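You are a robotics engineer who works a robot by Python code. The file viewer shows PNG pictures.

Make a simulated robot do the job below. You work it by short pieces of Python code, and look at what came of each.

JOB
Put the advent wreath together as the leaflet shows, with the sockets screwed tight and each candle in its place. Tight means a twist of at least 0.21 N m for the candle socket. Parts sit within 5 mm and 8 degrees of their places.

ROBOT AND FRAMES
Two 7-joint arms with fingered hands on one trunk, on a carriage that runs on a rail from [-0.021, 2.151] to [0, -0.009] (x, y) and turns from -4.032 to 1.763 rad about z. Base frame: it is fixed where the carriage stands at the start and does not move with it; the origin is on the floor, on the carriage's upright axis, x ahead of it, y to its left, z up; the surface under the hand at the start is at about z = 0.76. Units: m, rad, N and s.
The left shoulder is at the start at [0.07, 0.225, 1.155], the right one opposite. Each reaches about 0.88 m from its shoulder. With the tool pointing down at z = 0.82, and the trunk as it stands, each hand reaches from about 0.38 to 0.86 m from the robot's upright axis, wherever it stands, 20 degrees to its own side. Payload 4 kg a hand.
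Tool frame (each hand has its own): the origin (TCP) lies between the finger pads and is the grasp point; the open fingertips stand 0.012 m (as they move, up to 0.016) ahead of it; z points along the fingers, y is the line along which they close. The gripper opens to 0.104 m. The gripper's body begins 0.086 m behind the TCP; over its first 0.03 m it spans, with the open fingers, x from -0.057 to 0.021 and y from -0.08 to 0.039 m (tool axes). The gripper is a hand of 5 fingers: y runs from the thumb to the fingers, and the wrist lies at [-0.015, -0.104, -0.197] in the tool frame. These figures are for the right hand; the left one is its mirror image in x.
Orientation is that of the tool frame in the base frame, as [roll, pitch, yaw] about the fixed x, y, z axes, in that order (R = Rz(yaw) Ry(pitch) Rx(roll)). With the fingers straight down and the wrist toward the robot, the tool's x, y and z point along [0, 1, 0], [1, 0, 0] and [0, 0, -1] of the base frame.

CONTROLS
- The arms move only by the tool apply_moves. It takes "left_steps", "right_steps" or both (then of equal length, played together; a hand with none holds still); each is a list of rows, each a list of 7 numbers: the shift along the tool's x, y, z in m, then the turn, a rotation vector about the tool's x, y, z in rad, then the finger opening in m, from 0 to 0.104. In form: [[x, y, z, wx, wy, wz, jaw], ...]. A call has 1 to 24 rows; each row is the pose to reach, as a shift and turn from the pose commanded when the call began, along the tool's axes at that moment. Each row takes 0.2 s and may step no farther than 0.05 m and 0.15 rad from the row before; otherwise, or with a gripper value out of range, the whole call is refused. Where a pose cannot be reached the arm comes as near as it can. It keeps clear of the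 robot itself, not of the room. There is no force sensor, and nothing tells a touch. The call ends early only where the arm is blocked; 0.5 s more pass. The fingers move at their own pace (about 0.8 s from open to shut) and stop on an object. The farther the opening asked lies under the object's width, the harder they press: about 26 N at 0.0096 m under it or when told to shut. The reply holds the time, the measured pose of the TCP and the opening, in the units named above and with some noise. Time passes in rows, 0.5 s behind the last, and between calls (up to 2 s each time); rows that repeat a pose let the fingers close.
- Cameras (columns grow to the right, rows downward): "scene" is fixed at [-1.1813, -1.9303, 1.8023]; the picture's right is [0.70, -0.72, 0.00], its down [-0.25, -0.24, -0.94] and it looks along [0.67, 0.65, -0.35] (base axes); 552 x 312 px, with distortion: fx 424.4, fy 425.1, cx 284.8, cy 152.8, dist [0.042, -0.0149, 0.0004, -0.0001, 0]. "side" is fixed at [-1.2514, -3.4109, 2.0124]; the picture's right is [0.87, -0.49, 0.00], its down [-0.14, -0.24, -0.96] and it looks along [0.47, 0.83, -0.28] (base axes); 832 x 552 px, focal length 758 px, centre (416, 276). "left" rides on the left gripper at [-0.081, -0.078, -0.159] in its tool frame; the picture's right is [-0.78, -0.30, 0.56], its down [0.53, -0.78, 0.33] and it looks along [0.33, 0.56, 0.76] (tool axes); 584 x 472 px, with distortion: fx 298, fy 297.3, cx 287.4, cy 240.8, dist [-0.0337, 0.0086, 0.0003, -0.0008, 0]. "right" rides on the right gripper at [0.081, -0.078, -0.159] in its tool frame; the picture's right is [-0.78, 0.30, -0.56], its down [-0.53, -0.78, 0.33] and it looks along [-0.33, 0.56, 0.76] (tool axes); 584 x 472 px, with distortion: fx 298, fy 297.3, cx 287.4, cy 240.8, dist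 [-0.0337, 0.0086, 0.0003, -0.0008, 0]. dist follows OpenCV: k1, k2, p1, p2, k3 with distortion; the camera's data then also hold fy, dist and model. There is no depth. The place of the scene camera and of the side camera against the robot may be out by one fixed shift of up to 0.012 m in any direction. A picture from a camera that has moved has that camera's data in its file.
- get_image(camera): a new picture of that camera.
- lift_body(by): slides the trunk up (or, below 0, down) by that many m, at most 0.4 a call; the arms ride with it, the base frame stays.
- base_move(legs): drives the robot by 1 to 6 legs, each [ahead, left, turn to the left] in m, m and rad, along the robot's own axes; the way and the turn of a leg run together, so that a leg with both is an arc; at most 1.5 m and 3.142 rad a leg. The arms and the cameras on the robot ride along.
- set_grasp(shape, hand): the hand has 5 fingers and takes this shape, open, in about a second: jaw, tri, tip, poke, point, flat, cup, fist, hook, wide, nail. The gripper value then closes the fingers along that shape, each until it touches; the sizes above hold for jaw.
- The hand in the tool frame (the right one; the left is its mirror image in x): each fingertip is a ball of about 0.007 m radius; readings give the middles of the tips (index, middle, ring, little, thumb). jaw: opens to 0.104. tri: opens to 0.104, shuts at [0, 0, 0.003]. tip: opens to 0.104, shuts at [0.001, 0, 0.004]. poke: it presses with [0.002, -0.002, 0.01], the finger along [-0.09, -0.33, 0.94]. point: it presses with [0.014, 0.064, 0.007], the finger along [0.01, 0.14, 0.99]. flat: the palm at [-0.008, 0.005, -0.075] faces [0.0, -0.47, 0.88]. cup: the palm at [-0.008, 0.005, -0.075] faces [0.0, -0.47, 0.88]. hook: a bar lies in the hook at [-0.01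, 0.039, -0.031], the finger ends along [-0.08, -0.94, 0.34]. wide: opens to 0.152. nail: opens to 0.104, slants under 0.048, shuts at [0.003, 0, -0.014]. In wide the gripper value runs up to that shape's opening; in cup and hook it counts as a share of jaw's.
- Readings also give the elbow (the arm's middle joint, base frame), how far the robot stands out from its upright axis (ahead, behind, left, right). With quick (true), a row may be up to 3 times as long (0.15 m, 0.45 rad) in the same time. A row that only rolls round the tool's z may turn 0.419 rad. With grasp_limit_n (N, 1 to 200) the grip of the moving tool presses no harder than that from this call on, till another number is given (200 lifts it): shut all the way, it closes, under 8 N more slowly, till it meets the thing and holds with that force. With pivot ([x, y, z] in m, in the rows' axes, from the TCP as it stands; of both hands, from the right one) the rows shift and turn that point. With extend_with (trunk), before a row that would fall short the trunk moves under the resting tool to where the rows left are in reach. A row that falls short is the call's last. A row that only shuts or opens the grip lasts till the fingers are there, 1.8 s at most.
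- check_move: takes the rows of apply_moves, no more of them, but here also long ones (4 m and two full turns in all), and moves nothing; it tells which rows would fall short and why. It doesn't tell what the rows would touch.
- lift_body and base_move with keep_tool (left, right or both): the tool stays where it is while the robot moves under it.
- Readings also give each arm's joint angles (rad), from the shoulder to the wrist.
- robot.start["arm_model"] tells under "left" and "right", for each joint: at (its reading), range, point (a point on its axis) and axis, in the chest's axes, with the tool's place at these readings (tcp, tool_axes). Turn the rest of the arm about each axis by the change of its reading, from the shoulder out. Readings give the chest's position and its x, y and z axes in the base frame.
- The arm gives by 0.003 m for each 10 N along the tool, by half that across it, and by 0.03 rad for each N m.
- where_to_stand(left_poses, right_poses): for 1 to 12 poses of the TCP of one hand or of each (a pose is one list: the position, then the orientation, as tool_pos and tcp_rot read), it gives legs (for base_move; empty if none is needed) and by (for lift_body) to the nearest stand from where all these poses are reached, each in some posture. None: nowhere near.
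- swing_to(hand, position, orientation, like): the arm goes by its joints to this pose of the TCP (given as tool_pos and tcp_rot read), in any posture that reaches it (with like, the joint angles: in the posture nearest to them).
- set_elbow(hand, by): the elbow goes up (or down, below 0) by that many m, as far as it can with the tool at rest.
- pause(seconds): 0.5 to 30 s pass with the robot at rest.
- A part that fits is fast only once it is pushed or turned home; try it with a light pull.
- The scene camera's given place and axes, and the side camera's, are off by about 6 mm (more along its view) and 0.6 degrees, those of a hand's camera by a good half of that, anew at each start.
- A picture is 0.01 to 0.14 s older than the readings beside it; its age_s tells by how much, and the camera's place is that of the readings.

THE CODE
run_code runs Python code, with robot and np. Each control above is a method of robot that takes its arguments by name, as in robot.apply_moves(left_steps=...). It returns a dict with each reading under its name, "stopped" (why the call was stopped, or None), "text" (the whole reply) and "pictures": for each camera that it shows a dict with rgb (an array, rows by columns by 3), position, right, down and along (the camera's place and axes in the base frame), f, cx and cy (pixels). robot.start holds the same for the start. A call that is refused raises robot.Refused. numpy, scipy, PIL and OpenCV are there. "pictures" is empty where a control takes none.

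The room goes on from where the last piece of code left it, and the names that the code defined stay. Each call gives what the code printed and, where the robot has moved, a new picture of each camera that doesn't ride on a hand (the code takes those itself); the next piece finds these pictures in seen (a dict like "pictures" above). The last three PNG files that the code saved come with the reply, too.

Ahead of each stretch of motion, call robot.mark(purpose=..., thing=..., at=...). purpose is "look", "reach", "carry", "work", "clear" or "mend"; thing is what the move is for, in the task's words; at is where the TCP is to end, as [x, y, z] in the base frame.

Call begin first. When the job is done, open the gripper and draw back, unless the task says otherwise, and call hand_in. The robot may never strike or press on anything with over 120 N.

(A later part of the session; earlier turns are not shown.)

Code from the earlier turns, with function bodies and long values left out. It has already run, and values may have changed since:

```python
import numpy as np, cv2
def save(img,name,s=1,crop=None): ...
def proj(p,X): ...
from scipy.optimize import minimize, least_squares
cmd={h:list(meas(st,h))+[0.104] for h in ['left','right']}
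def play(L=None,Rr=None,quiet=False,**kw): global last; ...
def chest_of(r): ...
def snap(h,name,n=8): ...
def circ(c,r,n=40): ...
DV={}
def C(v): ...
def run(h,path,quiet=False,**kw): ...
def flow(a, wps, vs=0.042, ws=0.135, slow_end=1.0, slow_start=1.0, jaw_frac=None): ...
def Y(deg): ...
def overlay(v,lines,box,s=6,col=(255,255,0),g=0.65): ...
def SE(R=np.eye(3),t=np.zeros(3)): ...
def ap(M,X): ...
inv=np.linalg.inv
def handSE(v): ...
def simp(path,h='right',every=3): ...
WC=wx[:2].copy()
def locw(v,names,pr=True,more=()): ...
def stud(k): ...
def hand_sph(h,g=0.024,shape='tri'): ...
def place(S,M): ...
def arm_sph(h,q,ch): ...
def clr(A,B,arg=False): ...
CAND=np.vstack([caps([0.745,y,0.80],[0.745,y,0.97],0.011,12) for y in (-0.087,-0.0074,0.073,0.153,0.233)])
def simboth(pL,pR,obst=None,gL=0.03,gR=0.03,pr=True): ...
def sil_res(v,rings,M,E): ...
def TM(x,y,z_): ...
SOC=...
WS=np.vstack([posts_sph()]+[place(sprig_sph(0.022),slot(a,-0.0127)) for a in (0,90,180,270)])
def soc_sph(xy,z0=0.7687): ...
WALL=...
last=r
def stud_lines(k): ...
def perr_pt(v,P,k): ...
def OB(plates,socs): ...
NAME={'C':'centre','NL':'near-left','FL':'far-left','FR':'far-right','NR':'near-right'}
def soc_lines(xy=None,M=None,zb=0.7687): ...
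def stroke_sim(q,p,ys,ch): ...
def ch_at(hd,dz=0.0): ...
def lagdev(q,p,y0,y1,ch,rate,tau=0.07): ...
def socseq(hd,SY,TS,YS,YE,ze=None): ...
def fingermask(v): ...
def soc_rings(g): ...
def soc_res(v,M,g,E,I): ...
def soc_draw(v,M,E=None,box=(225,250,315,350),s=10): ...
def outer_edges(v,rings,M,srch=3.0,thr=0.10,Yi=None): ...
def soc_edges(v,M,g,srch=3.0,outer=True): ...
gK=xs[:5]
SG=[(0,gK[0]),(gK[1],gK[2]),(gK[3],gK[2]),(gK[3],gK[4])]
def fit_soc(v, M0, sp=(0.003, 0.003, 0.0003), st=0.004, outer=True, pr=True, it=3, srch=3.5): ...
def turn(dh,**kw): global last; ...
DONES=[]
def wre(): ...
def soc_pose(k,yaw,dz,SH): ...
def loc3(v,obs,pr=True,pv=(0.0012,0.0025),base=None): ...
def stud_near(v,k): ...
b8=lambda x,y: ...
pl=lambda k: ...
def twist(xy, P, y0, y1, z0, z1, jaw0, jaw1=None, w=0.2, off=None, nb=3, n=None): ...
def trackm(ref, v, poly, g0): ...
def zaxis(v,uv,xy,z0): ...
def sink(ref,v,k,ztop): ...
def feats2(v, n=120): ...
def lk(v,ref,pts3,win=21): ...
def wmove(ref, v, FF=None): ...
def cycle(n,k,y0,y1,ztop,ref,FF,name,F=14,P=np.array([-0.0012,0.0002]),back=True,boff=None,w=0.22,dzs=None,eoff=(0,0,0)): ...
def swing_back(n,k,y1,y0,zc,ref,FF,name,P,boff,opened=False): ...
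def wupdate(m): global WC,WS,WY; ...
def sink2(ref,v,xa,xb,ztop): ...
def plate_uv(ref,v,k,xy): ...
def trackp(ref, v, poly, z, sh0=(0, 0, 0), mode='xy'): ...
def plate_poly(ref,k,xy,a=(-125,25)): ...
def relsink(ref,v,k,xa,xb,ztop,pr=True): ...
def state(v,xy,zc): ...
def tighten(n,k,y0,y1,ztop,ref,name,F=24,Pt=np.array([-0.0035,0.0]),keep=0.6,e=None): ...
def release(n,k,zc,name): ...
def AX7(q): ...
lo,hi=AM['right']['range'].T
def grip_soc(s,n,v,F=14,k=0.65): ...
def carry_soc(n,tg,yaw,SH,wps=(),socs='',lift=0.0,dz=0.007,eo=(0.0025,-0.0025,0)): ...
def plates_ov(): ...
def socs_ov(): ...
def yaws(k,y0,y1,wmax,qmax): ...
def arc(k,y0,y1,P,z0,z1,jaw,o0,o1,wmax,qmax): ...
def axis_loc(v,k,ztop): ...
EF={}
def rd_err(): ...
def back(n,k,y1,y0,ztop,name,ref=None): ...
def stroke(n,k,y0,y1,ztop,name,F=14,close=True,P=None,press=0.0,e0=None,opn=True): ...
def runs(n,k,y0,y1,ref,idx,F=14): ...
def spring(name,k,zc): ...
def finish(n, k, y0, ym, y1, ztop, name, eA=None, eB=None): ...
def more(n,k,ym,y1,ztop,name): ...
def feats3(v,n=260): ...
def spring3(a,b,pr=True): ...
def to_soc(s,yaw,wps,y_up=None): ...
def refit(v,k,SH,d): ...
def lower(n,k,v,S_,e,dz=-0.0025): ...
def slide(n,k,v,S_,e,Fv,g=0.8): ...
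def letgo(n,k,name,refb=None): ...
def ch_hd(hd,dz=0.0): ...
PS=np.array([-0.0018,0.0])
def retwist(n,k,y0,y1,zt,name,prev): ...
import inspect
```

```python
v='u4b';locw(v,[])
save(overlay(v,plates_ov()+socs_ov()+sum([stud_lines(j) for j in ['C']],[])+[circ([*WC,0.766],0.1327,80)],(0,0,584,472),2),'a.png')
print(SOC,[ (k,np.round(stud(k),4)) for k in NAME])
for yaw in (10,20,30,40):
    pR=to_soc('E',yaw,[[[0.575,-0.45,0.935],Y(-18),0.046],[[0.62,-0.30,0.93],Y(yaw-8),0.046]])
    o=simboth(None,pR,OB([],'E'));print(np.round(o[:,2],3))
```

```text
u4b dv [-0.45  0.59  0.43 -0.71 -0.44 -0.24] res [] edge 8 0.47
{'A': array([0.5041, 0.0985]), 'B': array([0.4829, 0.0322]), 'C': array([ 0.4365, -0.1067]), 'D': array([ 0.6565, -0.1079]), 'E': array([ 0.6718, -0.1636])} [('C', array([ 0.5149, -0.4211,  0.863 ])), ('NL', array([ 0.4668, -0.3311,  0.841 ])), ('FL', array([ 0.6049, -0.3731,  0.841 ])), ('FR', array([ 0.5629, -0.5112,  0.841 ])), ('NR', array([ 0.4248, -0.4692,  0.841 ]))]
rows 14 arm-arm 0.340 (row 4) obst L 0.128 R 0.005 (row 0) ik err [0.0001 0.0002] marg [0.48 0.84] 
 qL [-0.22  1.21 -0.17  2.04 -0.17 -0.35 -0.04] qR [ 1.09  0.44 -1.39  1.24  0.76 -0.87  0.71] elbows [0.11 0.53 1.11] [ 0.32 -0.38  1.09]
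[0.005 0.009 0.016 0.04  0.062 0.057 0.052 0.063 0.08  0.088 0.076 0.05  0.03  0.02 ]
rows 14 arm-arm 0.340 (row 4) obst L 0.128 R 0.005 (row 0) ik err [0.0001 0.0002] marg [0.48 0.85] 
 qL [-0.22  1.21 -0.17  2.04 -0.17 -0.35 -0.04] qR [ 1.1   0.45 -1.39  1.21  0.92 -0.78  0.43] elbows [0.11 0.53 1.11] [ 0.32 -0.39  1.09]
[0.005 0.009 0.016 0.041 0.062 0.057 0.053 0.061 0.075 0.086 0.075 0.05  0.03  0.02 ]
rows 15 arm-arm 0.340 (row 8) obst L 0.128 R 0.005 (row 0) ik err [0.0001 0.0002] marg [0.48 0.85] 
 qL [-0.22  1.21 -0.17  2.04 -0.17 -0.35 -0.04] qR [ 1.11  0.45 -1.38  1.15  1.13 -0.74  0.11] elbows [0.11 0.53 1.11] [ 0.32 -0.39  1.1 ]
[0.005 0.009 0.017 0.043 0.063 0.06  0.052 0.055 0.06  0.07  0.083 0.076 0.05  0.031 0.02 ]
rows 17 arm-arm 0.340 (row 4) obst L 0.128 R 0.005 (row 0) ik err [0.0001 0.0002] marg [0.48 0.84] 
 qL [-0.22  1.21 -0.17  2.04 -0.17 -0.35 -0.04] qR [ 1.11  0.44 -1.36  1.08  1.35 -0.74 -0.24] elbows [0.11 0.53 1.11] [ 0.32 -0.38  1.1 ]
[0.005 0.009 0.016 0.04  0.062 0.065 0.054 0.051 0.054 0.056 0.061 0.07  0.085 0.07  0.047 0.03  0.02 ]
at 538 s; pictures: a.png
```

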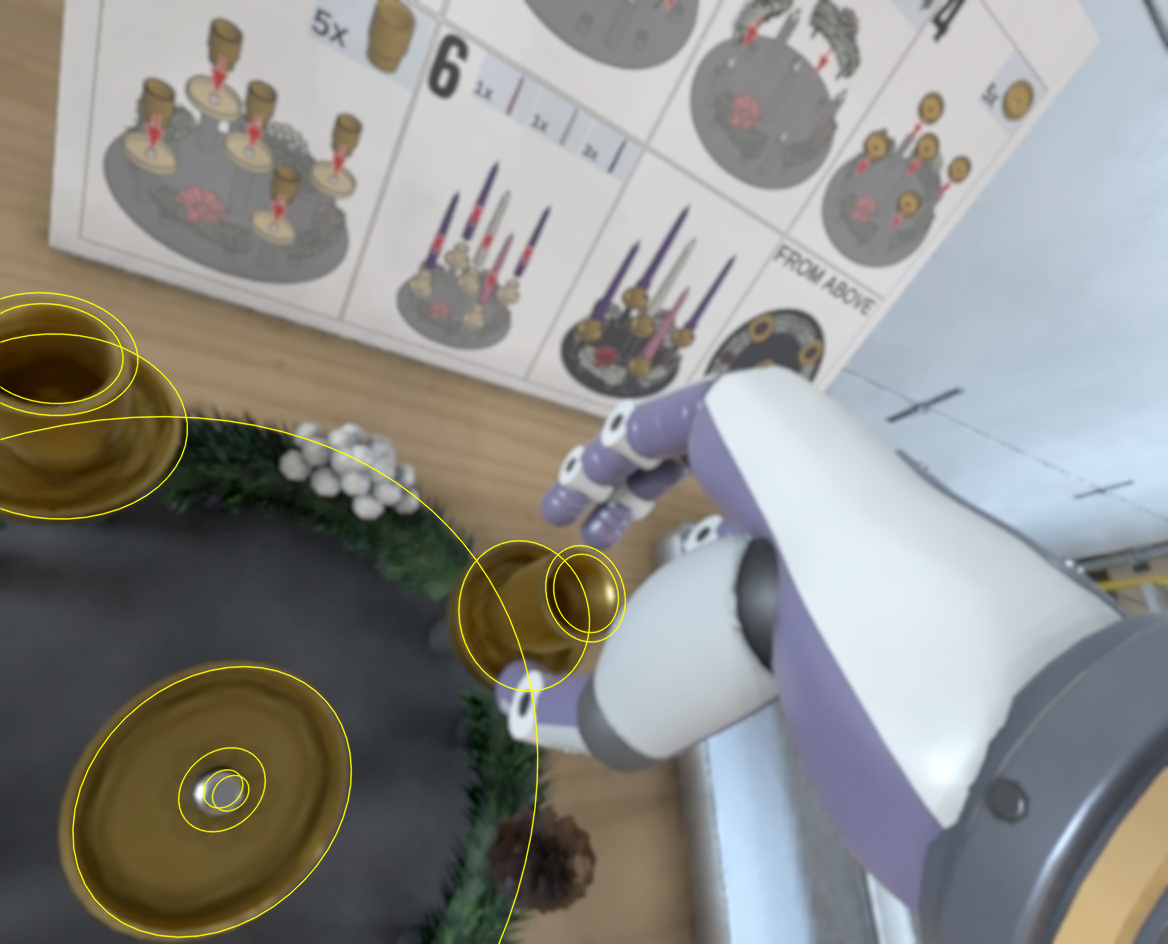

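```python
yaw=25
g=[np.array([*SOC['E'],0.8022]),Y(yaw),0.046]
print('clear at grip',clr(place(hand_sph('right',0.03),SE(g[1],g[0])),np.vstack([WALL,CAND])))
pR=to_soc('E',yaw,[[[0.575,-0.45,0.935],Y(-16),0.046],[[0.62,-0.30,0.925],Y(yaw-10),0.046]])
o=simboth(None,pR,OB([],'E'))
robot.mark(purpose='reach',thing='candle socket 5',at=[round(SOC['E'][0],3),round(SOC['E'][1],3),0.802])
r=run('right',pR);snap('right','k5_1',12)
M,E=fit_soc('k5_1',TM(*SOC['E'],0.7687),st=0.001,sp=(0.003,0.003,0.00003));print(M[:3,3])
save(overlay('k5_1',[],(0,0,584,472),2),'a.png');save(soc_draw('k5_1',M,E),'b.png')
```

```text
clear at grip 0.008797098006604671
rows 14 arm-arm 0.340 (row 4) obst L 0.128 R 0.005 (row 0) ik err [0.0001 0.0002] marg [0.48 0.86] 
 qL [-0.22  1.21 -0.17  2.04 -0.17 -0.35 -0.04] qR [ 1.1   0.45 -1.39  1.18  1.02 -0.76  0.28] elbows [0.11 0.53 1.11] [ 0.32 -0.39  1.1 ]
right pos [ 0.6751 -0.1626  0.8337] err mm [ 5.3 -1.5  1.7] rot err [ 0.003 -0.002 -0.001] gap 0.0464 q [1.096, 0.449, -1.374, 1.157, 1.031, -0.749, 0.253]
k5_1 fit d [-1.72 -0.26 -0.  ] tilt [-0.  0.] n 45 21 med 0.22
[ 0.6701 -0.1639  0.7687]
at 541 s; pictures: scene, side, a.png, b.png
```

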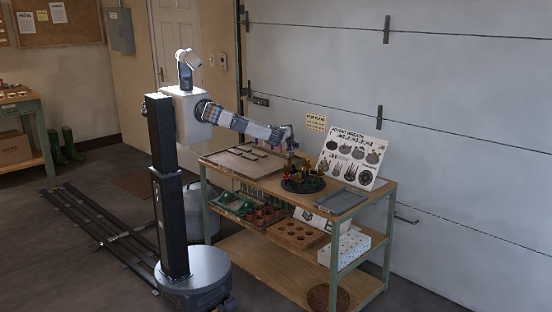

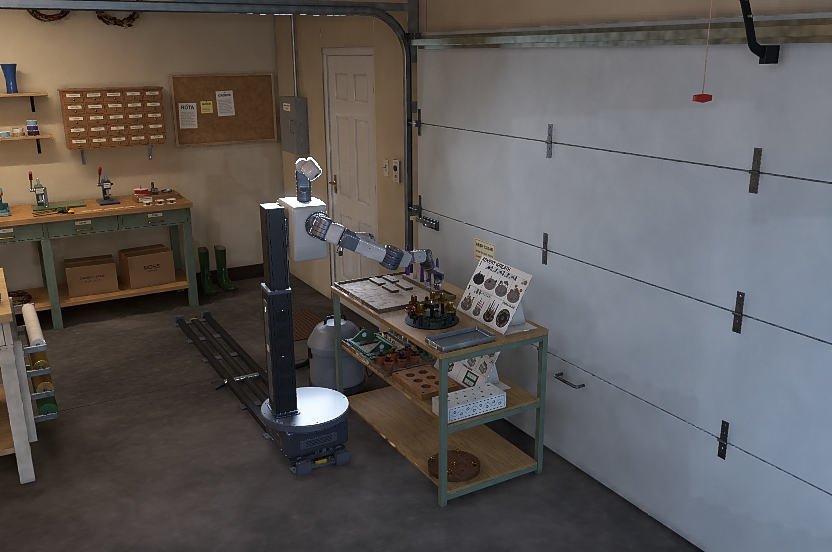

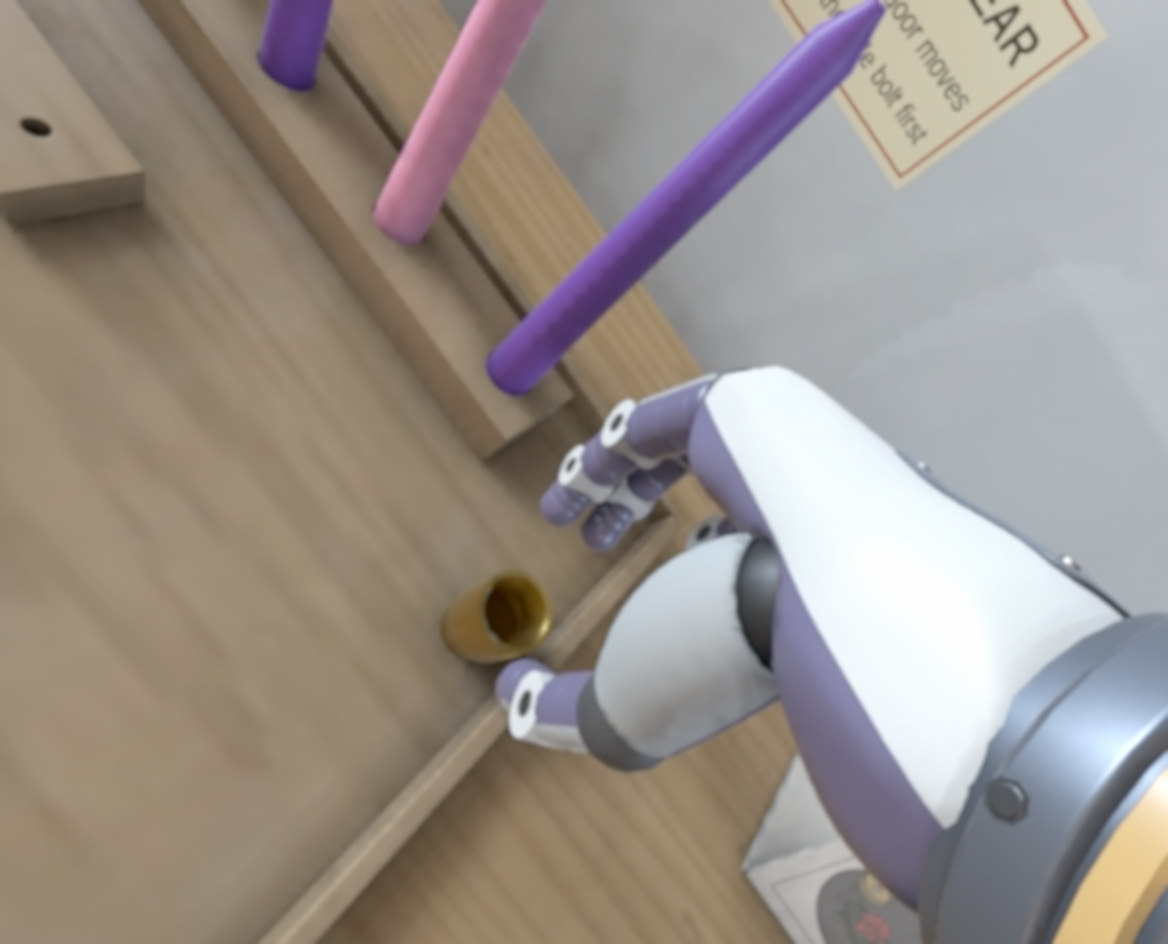

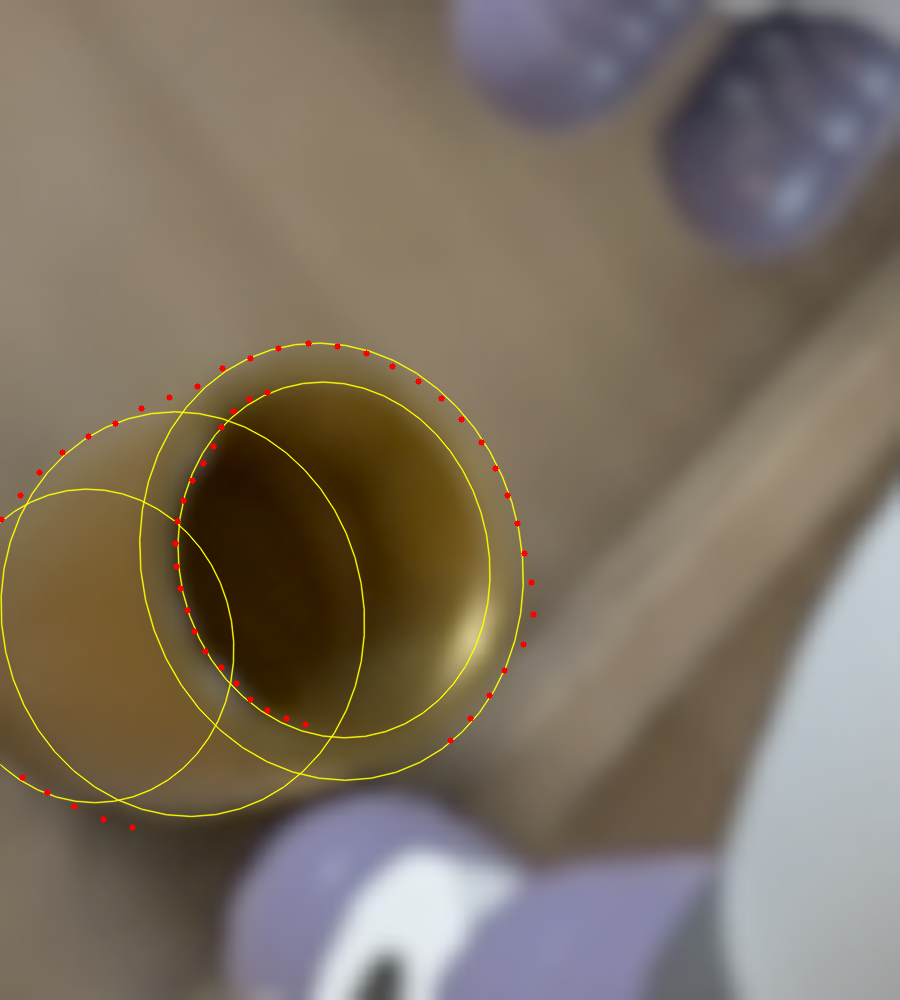

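```python
w,SH=grip_soc('E',5,'k5_1',k=0.9)
```

```text
k5_1 fit d [-1.72 -0.26 -0.  ] tilt [-0.  0.] n 45 21 med 0.22
right pos [ 0.6705 -0.1645  0.8037] err mm [ 3.7 -3.8  1.7] rot err [ 0.004 -0.004 -0.002] gap 0.0213 q [1.052, 0.428, -1.377, 1.107, 1.016, -0.696, 0.236]
[[0.0087, 0.0175, 0.0037], [-0.0092, 0.0168, 0.0045], [-0.0245, -0.0073, -0.0631], [-0.0356, -0.0069, -0.0686], [-0.0005, -0.0196, 0.0026]]
k5_2 fit d [ 1.55 -0.47  0.  ] tilt [-0.03 -0.11] n 27 14 med 0.18
foot in hand [-0.16  0.12 35.59] axis [0.13 0.12]
at 544 s; pictures: scene, side, a.png
```

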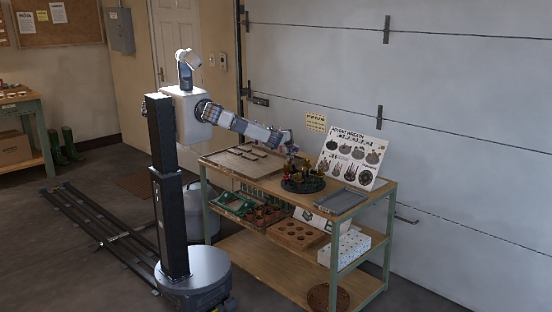

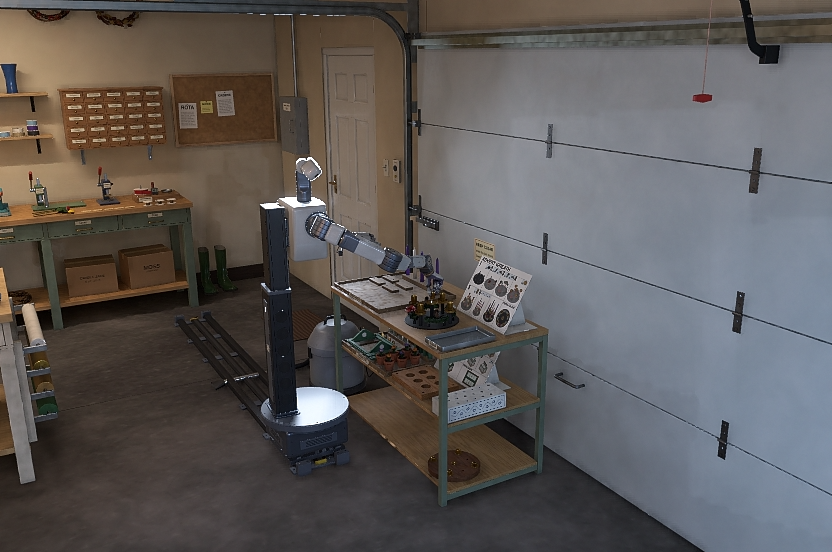

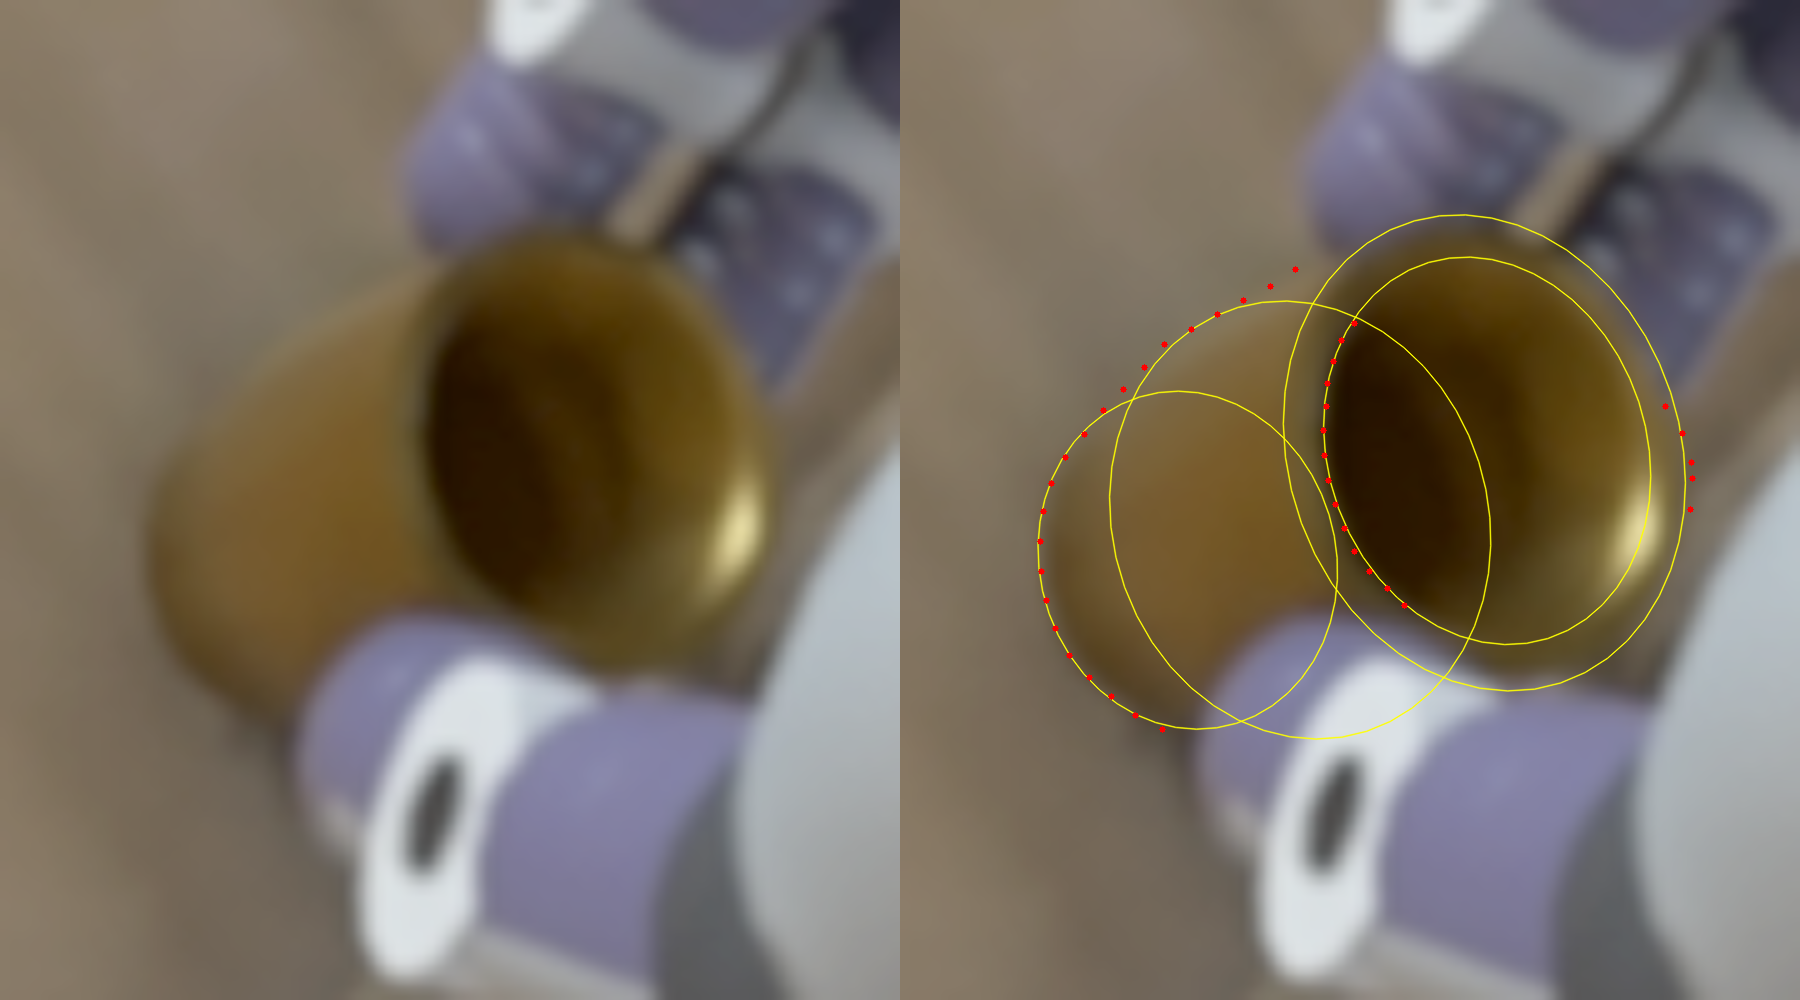

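```python
c=cmd['right'];yaw=115
h1=soc_pose('C',yaw,0.008,SH);h0=[h1[0]+[0,0.004,0.028],h1[1],0.0]
wps=[[c[0]+[0,-0.004,0.065],c[1],0.0],[[0.625,-0.24,0.925],Y(45),0.0],[[0.555,-0.345,0.945],Y(85),0.0]]
pR=flow(c,wps+[h0,h1],vs=0.04)
o=simp(pR,every=3);q=o[-1][0];ch=chest_of(last)
p=stud('C')+[0,0,0.025]
for y,q2,e,dq,el in stroke_sim(q,p,np.arange(yaw,-125,-5),ch)[::2]:
    S=np.vstack([place(hand_sph('right',0.03),SE(Y(y),p)),arm_sph('right',q2,ch)])
    ob=np.vstack([WALL,CAND,WS]+[soc_sph(stud(k)[:2],stud(k)[2]-0.0125) for k in DONES])
    print(y,np.round(q2,2),'%.4f dq %.2f m %.2f clr %.3f'%(e,dq,np.minimum(q2-lo,hi-q2).min(),clr(S,ob)),np.round(el,2))
print(lo,hi)
```

```text
0 [ 1.06  0.44 -1.38  1.15  1.   -0.73  0.27] [ 0.31 -0.38  1.09] 0.0000 m 0.84
3 [ 1.16  0.65 -1.33  1.36  1.3  -0.85 -0.07] [ 0.29 -0.45  1.13] 0.0001 m 1.05
6 [ 1.16  0.8  -1.24  1.35  1.72 -1.03 -0.75] [ 0.26 -0.48  1.15] 0.0000 m 0.98
9 [ 1.17  0.86 -1.19  1.24  1.91 -1.33 -1.27] [ 0.25 -0.5   1.15] 0.0000 m 0.68
12 [ 1.19  0.85 -1.2   1.07  1.95 -1.63 -1.73] [ 0.25 -0.5   1.16] 0.0000 m 0.38
15 [ 1.17  0.82 -1.23  0.93  1.91 -1.73 -2.01] [ 0.26 -0.49  1.15] 0.0000 m 0.28
115 [ 1.15  0.8  -1.24  0.9   1.91 -1.71 -2.04] 0.0000 dq 0.03 m 0.30 clr 0.026 [ 0.26 -0.48  1.14]
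105 [ 1.12  0.86 -1.21  0.97  1.94 -1.61 -1.88] 0.0000 dq 0.08 m 0.40 clr 0.026 [ 0.24 -0.5   1.14]
95 [ 1.08  0.92 -1.19  1.06  1.97 -1.49 -1.73] 0.0000 dq 0.08 m 0.51 clr 0.026 [ 0.22 -0.51  1.14]
85 [ 1.04  0.98 -1.17  1.15  1.98 -1.37 -1.57] 0.0000 dq 0.08 m 0.64 clr 0.026 [ 0.21 -0.52  1.14]
75 [ 1.01  1.03 -1.16  1.24  1.98 -1.24 -1.41] 0.0000 dq 0.08 m 0.77 clr 0.026 [ 0.19 -0.53  1.14]
65 [ 0.98  1.09 -1.16  1.33  1.96 -1.1  -1.23] 0.0000 dq 0.09 m 0.90 clr 0.026 [ 0.17 -0.54  1.15]
55 [ 0.96  1.14 -1.18  1.42  1.91 -0.97 -1.03] 0.0000 dq 0.10 m 0.95 clr 0.026 [ 0.16 -0.54  1.15]
45 [ 0.96  1.19 -1.21  1.5   1.82 -0.84 -0.8 ] 0.0000 dq 0.12 m 1.01 clr 0.026 [ 0.14 -0.55  1.16]
35 [ 0.96  1.22 -1.24  1.58  1.68 -0.74 -0.52] 0.0000 dq 0.15 m 0.93 clr 0.026 [ 0.13 -0.55  1.17]
25 [ 0.97  1.25 -1.28  1.66  1.48 -0.67 -0.19] 0.0000 dq 0.17 m 0.86 clr 0.026 [ 0.13 -0.56  1.17]
15 [ 0.97  1.26 -1.29  1.72  1.24 -0.67  0.18] 0.0000 dq 0.18 m 0.79 clr 0.026 [ 0.12 -0.56  1.17]
5 [ 0.96  1.25 -1.29  1.78  1.01 -0.72  0.52] 0.0000 dq 0.16 m 0.74 clr 0.026 [ 0.12 -0.56  1.17]
-5 [ 0.94  1.24 -1.27  1.82  0.84 -0.82  0.81] 0.0000 dq 0.14 m 0.69 clr 0.026 [ 0.13 -0.56  1.17]
-15 [ 0.92  1.21 -1.25  1.85  0.72 -0.95  1.04] 0.0000 dq 0.11 m 0.66 clr 0.026 [ 0.13 -0.55  1.16]
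-25 [ 0.91  1.17 -1.23  1.86  0.64 -1.09  1.23] 0.0000 dq 0.09 m 0.65 clr 0.026 [ 0.14 -0.55  1.15]
-35 [ 0.91  1.13 -1.22  1.87  0.59 -1.24  1.4 ] 0.0000 dq 0.08 m 0.65 clr 0.026 [ 0.15 -0.54  1.14]
-45 [ 0.92  1.08 -1.21  1.85  0.57 -1.38  1.54] 0.0000 dq 0.07 m 0.63 clr 0.026 [ 0.17 -0.53  1.13]
-55 [ 0.92  1.02 -1.2   1.82  0.56 -1.52  1.68] 0.0000 dq 0.07 m 0.49 clr 0.026 [ 0.18 -0.53  1.13]
-65 [ 0.93  0.96 -1.18  1.78  0.57 -1.64  1.8 ] 0.0000 dq 0.06 m 0.36 clr 0.026 [ 0.2  -0.52  1.12]
-75 [ 0.93  0.91 -1.16  1.73  0.58 -1.76  1.92] 0.0000 dq 0.06 m 0.25 clr 0.026 [ 0.21 -0.5   1.11]
-85 [ 0.94  0.85 -1.14  1.66  0.6  -1.86  2.04] 0.0000 dq 0.06 m 0.15 clr 0.026 [ 0.22 -0.49  1.1 ]
-95 [ 1.03  0.82 -1.25  1.59  0.71 -1.9   2.22] 0.0000 dq 0.13 m 0.10 clr 0.026 [ 0.24 -0.49  1.12]
-105 [ 1.16  0.8  -1.42  1.51  0.88 -1.91  2.41] 0.0000 dq 0.09 m 0.10 clr 0.026 [ 0.26 -0.48  1.14]
-115 [ 1.25  0.77 -1.53  1.42  1.03 -1.91  2.57] 0.0000 dq 0.08 m 0.10 clr 0.026 [ 0.27 -0.47  1.16]
[-1.1519 -0.4014 -2.5656  0.0349 -2.8623 -2.0071 -3.002 ] [2.9671 2.5656 2.5656 2.5133 2.8623 2.0071 3.002 ]
at 544 s; pictures: none, as the robot has not moved
```

```python
v=carry_soc(5,'C',121,SH,[[[0.625,-0.24,0.925],Y(45),0.0],[[0.555,-0.345,0.945],Y(88),0.0]],'',lift=0.065,dz=0.008,eo=(0.002,-0.003,0.0015))
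locw(v,[]);perr_pt(v,SH[:3,3],'C')
save(overlay(v,plates_ov()+socs_ov()+stud_lines('C')+[circ([*WC,0.766],0.1327,80)],(0,0,584,472),3),'a.png')
save(np.hstack([overlay(v,[],(205,250,315,360),8),overlay(v,soc_lines(M=handSE(v)@SH)+stud_lines('C')+plates_ov(),(205,250,315,360),8)]),'b.png')
```

```text
rows 20 arm-arm 0.340 (row 3) obst L 0.128 R 0.018 (row 0) ik err [0.0001 0.0002] marg [0.48 0.22] 
 qL [-0.23  1.2  -0.17  2.03 -0.18 -0.34 -0.04] qR [ 1.18  0.79 -1.25  0.92  1.89 -1.77 -2.09] elbows [0.11 0.53 1.11] [ 0.26 -0.48  1.15]
[ 0.014  0.015  0.017  0.037  0.058  0.084  0.096  0.08   0.068  0.059  0.055  0.054  0.055  0.05   0.04   0.033  0.017  0.006  0.003 -0.   ]
right pos [ 0.5163 -0.4217  0.9062] err mm [ 3.5 -3.4  1.1] rot err [ 0.004 -0.004  0.001] gap 0.0216 q [1.192, 0.784, -1.234, 0.885, 1.876, -1.794, -2.107]
[[0.0087, 0.0175, 0.0037], [-0.0092, 0.0168, 0.0045], [-0.0252, -0.0043, -0.0654], [-0.0367, -0.0057, -0.0705], [-0.0005, -0.0196, 0.0026]] [0.2659, -0.4779, 1.1464]
k5_5 offset from stud top (mm) [ 1.18 -2.67  7.48] tilt [0.25 0.19]
k5_5 dv [-0.83  0.53  3.62  0.28 -3.47  1.47] res [] edge 27 0.32
k5_5 offset from stud top (mm) [ 0.72 -1.61  3.72] tilt [0.11 0.03]
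at 549 s; pictures: scene, side, a.png, b.png
```

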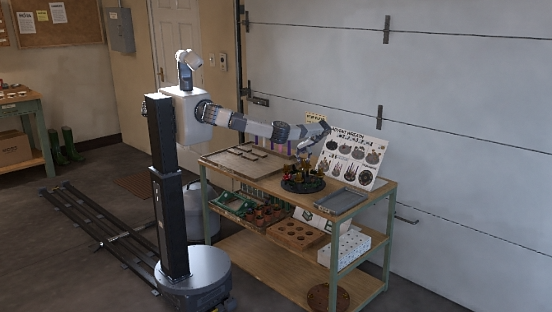

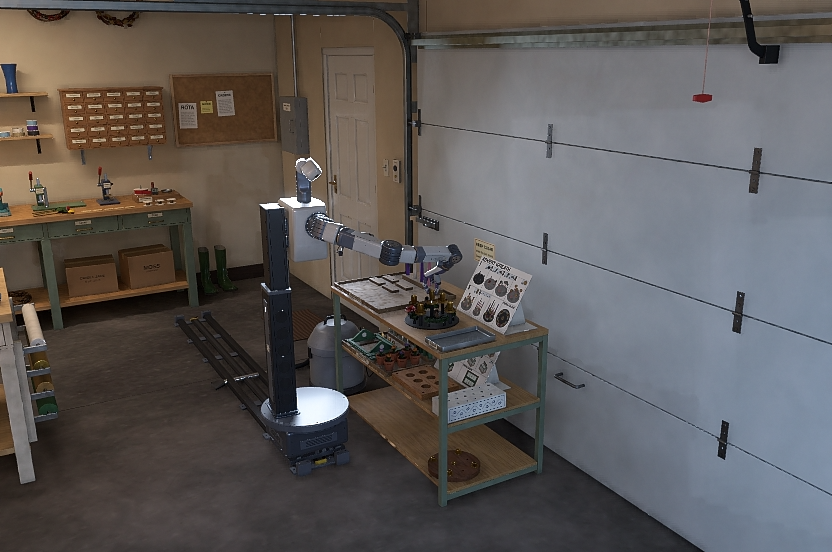

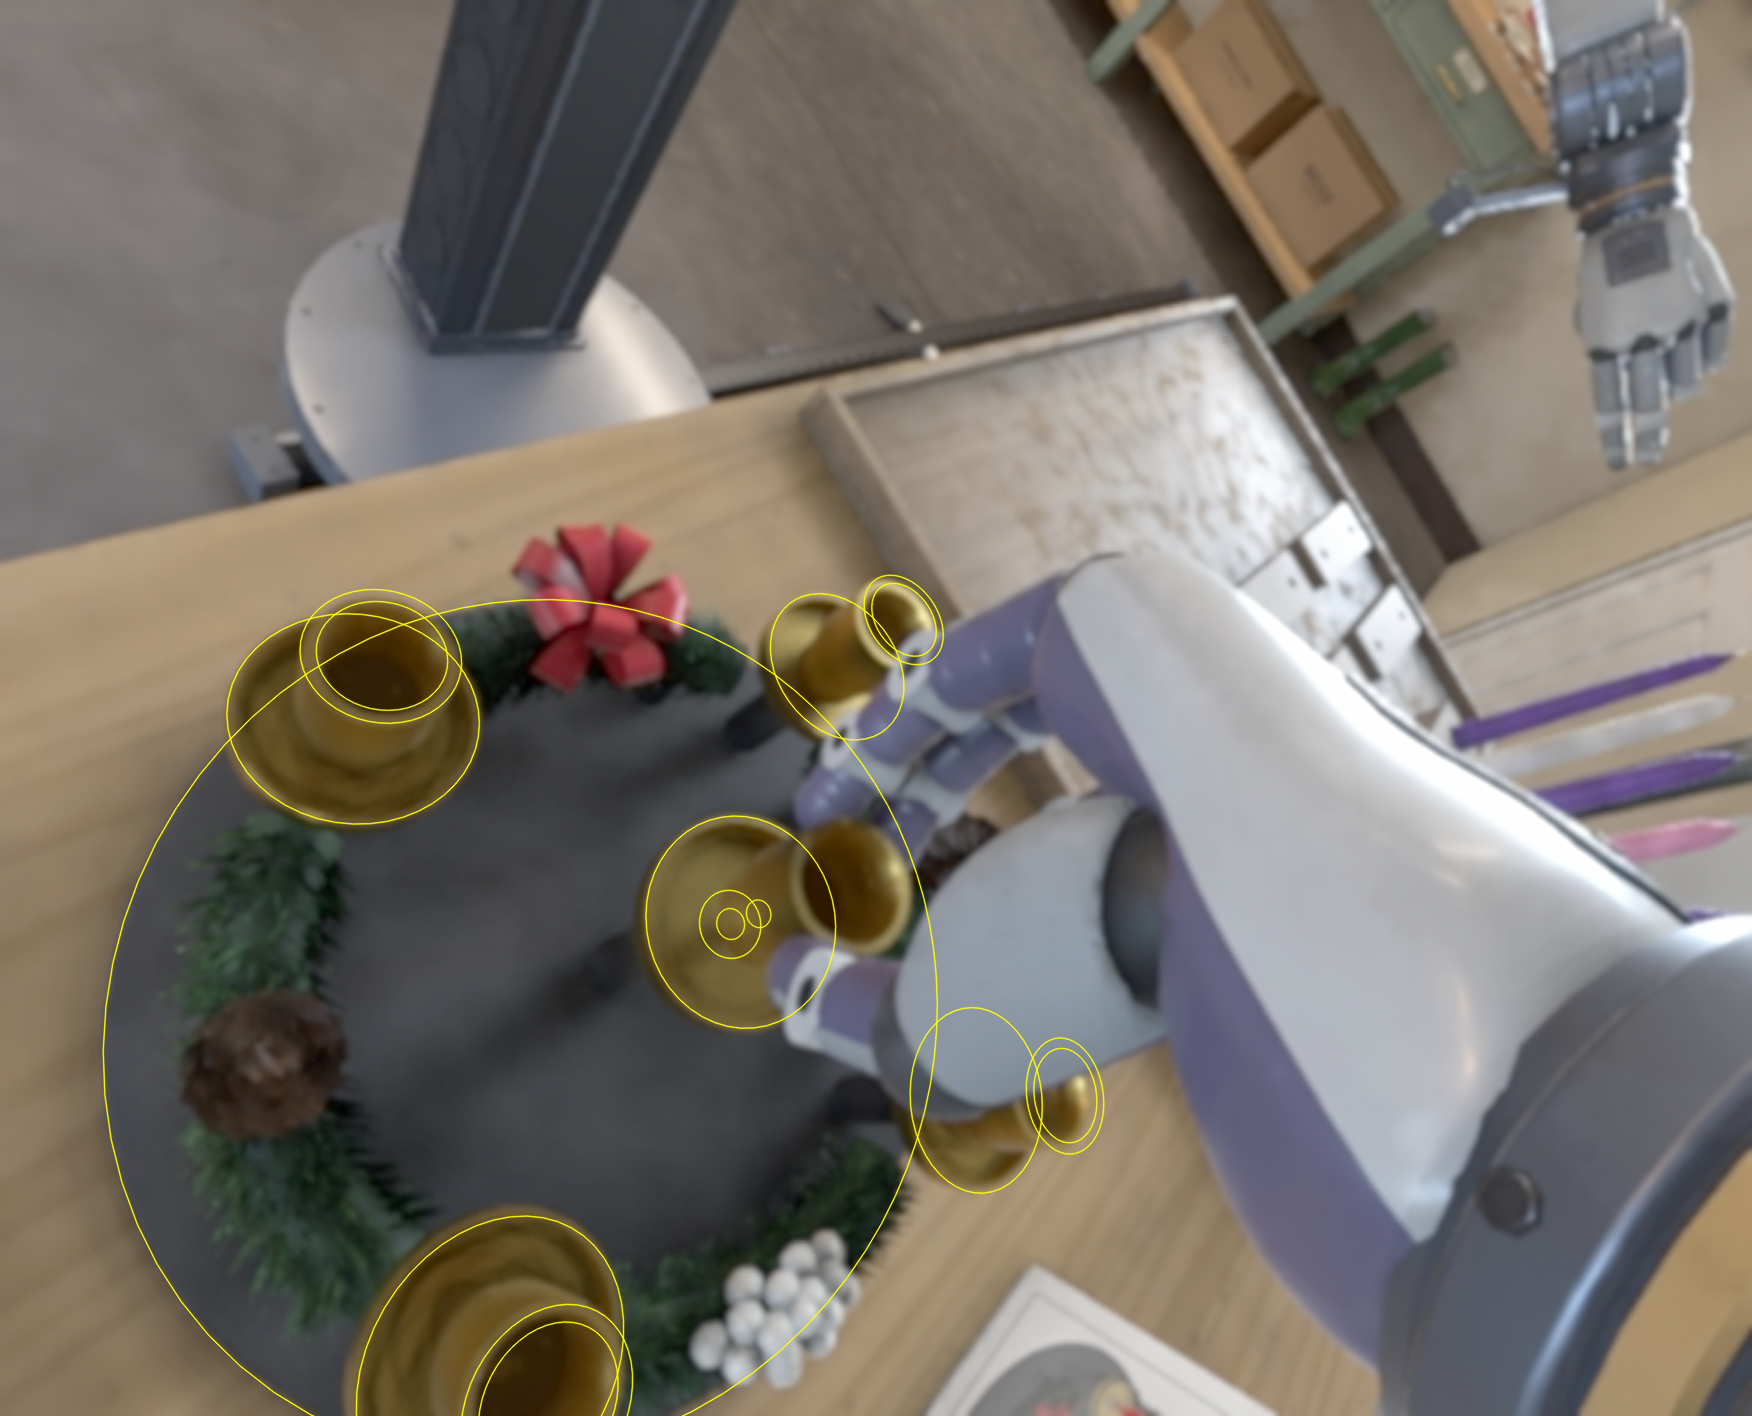

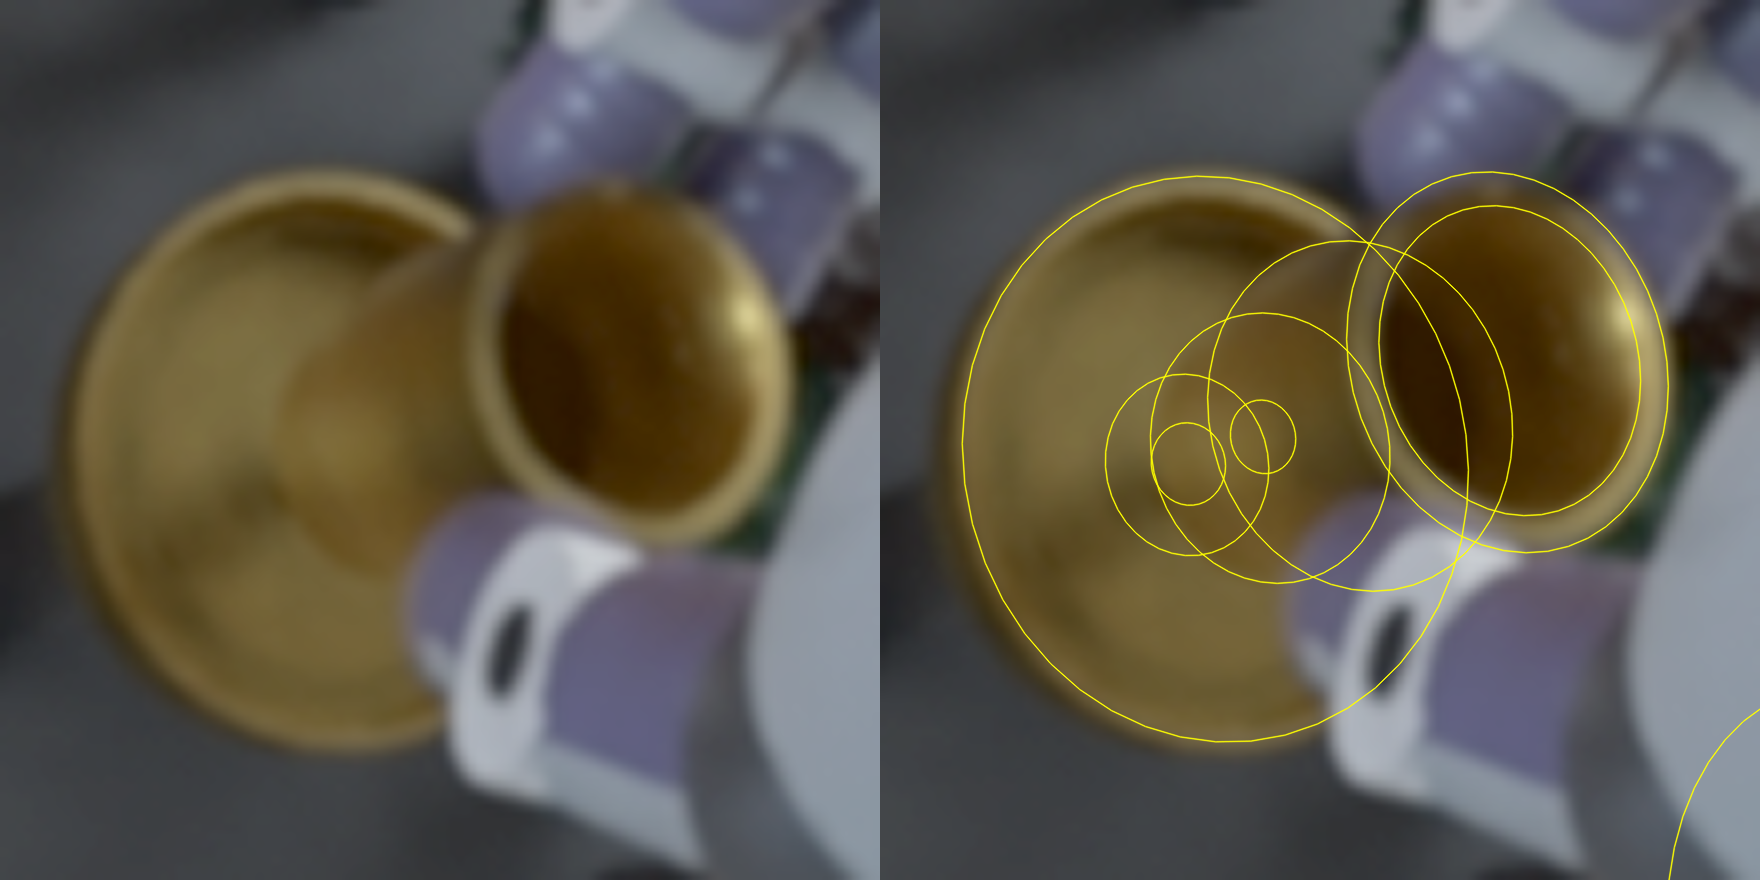

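```python
print(SG,gK)
v='k5_5';DV.pop(v,None)
ims=[]
for k in ['NR','NL','FL','FR','C']:
    u=proj(C(v),stud(k)+[0,0,0.012])[0];u=np.clip(u,[50,50],[534,422]);box=(int(u[0])-50,int(u[1])-50,int(u[0])+50,int(u[1])+50)
    ims.append(overlay(v,plates_ov()+socs_ov(),box,6))
ims.append(ims[-1]*0)
save(np.vstack([np.hstack(ims[:3]),np.hstack(ims[3:])]),'a.png')
```

```text
[(0, np.float64(0.012253368464762215)), (np.float64(0.016775210723876784), np.float64(0.015001717146892605)), (np.float64(0.039933552200915344), np.float64(0.015001717146892605)), (np.float64(0.039933552200915344), np.float64(0.012214676073121624))] [0.0123 0.0168 0.015  0.0399 0.0122]
at 549 s; pictures: a.png
```

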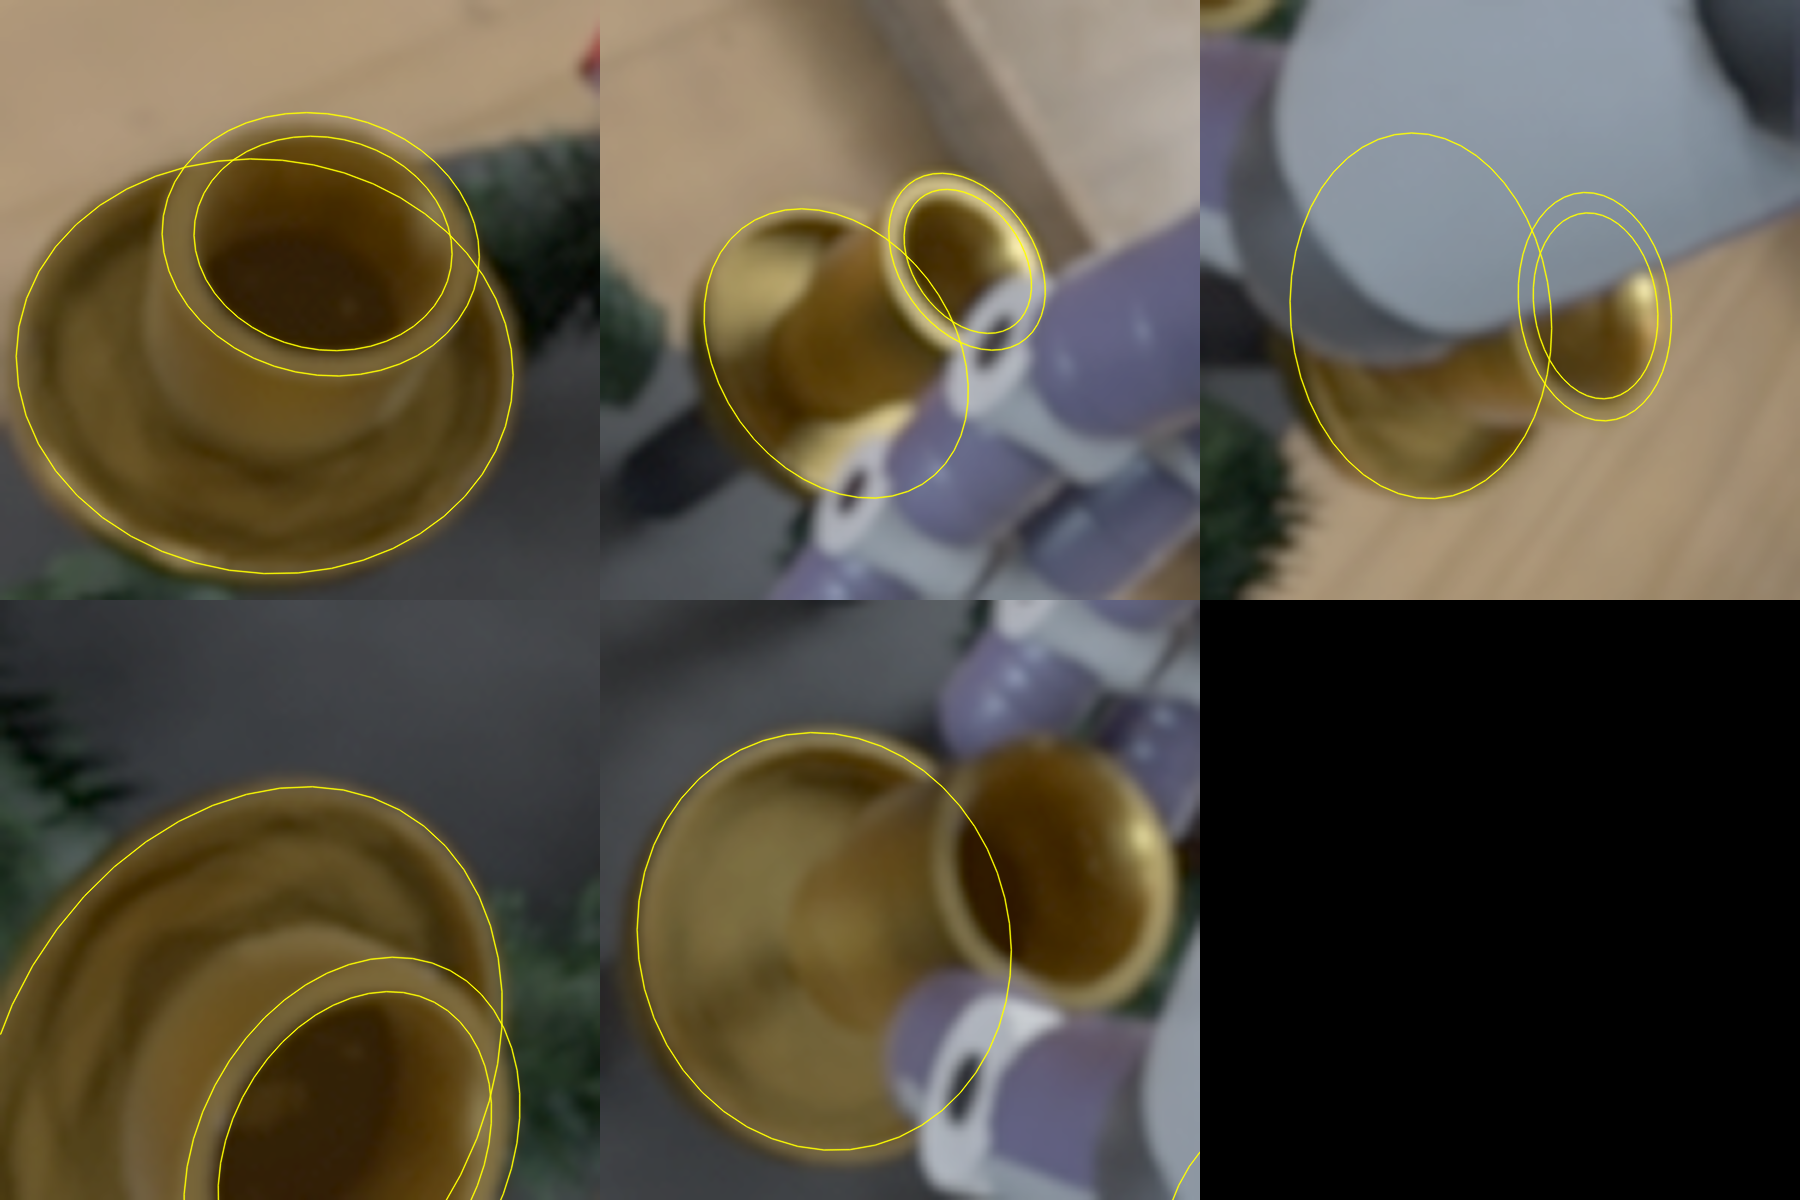

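```python
def locs(v,ks,srch=2.5,pv=(0.001,0.002),pr=True,keep=False):
    if not keep: DV.pop(v,None)
    Ms={k:TM(*stud(k)[:2],stud(k)[2]-0.0099) for k in ks};d=DV.get(v,np.zeros(6)).copy()
    for it in range(2):
        E={}
        for k in ks:
            try:
                I=soc_edges(v,Ms[k],gK,srch=srch if it==0 else 1.8,outer=False)[1]
                fm=fingermask(v);I=np.array([e for e in I if 2<e[0]<581 and 2<e[1]<469 and not fm[int(round(e[1])),int(round(e[0]))]]).reshape(-1,2)
                if len(I)>3: E[k]=I
            except Exception as ex: print(k,ex)
        def f(d):
            DV[v]=d;return np.r_[np.concatenate([sil_res(v,[(gK[3],gK[4])],Ms[k],E[k]) for k in E])/0.9,d/np.array([pv[0]]*3+[pv[1]]*3)]
        o=least_squares(f,d,x_scale=1e-3,loss='cauchy',f_scale=1.0,max_nfev=25);d=o.x;DV[v]=d
    if pr: print(v,'dv',np.round(d*1e3,2),{k:(len(E[k]),round(float(np.median(np.abs(sil_res(v,[(gK[3],gK[4])],Ms[k],E[k])))),2)) for k in E})
    return E
v='k5_5';E=locs(v,['NR','NL','FL','FR'])
def tiles(v,ks,lines,E=None,h=50,s=6,dz=0.012):
    ims=[]
    for k in ks:
        u=proj(C(v),stud(k)+[0,0,dz])[0];u=np.clip(u,[h,h],[584-h,472-h]);box=(int(u[0])-h,int(u[1])-h,int(u[0])+h,int(u[1])+h)
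        im=overlay(v,lines,box,s)
        if E and k in E:
            for e in E[k]: cv2.circle(im,tuple(np.round((e-box[:2]+.5)*s-.5).astype(int)),2,(255,0,0),-1)
        ims.append(im)
    while len(ims)%3: ims.append(ims[-1]*0)
    return np.vstack([np.hstack(ims[i:i+3]) for i in range(0,len(ims),3)])
save(tiles(v,['NR','NL','FL','FR','C'],plates_ov()+socs_ov(),E),'a.png')
M,E2=fit_soc(v,handSE(v)@SH,sp=(0.002,0.002,0.0001),st=0.002);S_=inv(handSE(v))@M;print('foot in hand',S_[:3,3]*1e3,np.degrees(S_[:2,2]));e=perr_pt(v,S_[:3,3],'C')
```

```text
FR index 472 is out of bounds for axis 0 with size 472
FR index 472 is out of bounds for axis 0 with size 472
k5_5 dv [ 0.26 -0.55 -0.35  0.19 -0.09 -3.27] {'NR': (25, 0.26), 'NL': (17, 0.11), 'FL': (11, 0.24)}
k5_5 fit d [ 0.15 -0.15 -0.  ] tilt [-0.06  0.03] n 15 21 med 0.19
foot in hand [-0.3847  0.1654 35.5953] [0.1675 0.1736]
k5_5 offset from stud top (mm) [ 1.11 -2.29  8.13] tilt [0.36 0.2 ]
at 549 s; pictures: a.png
```

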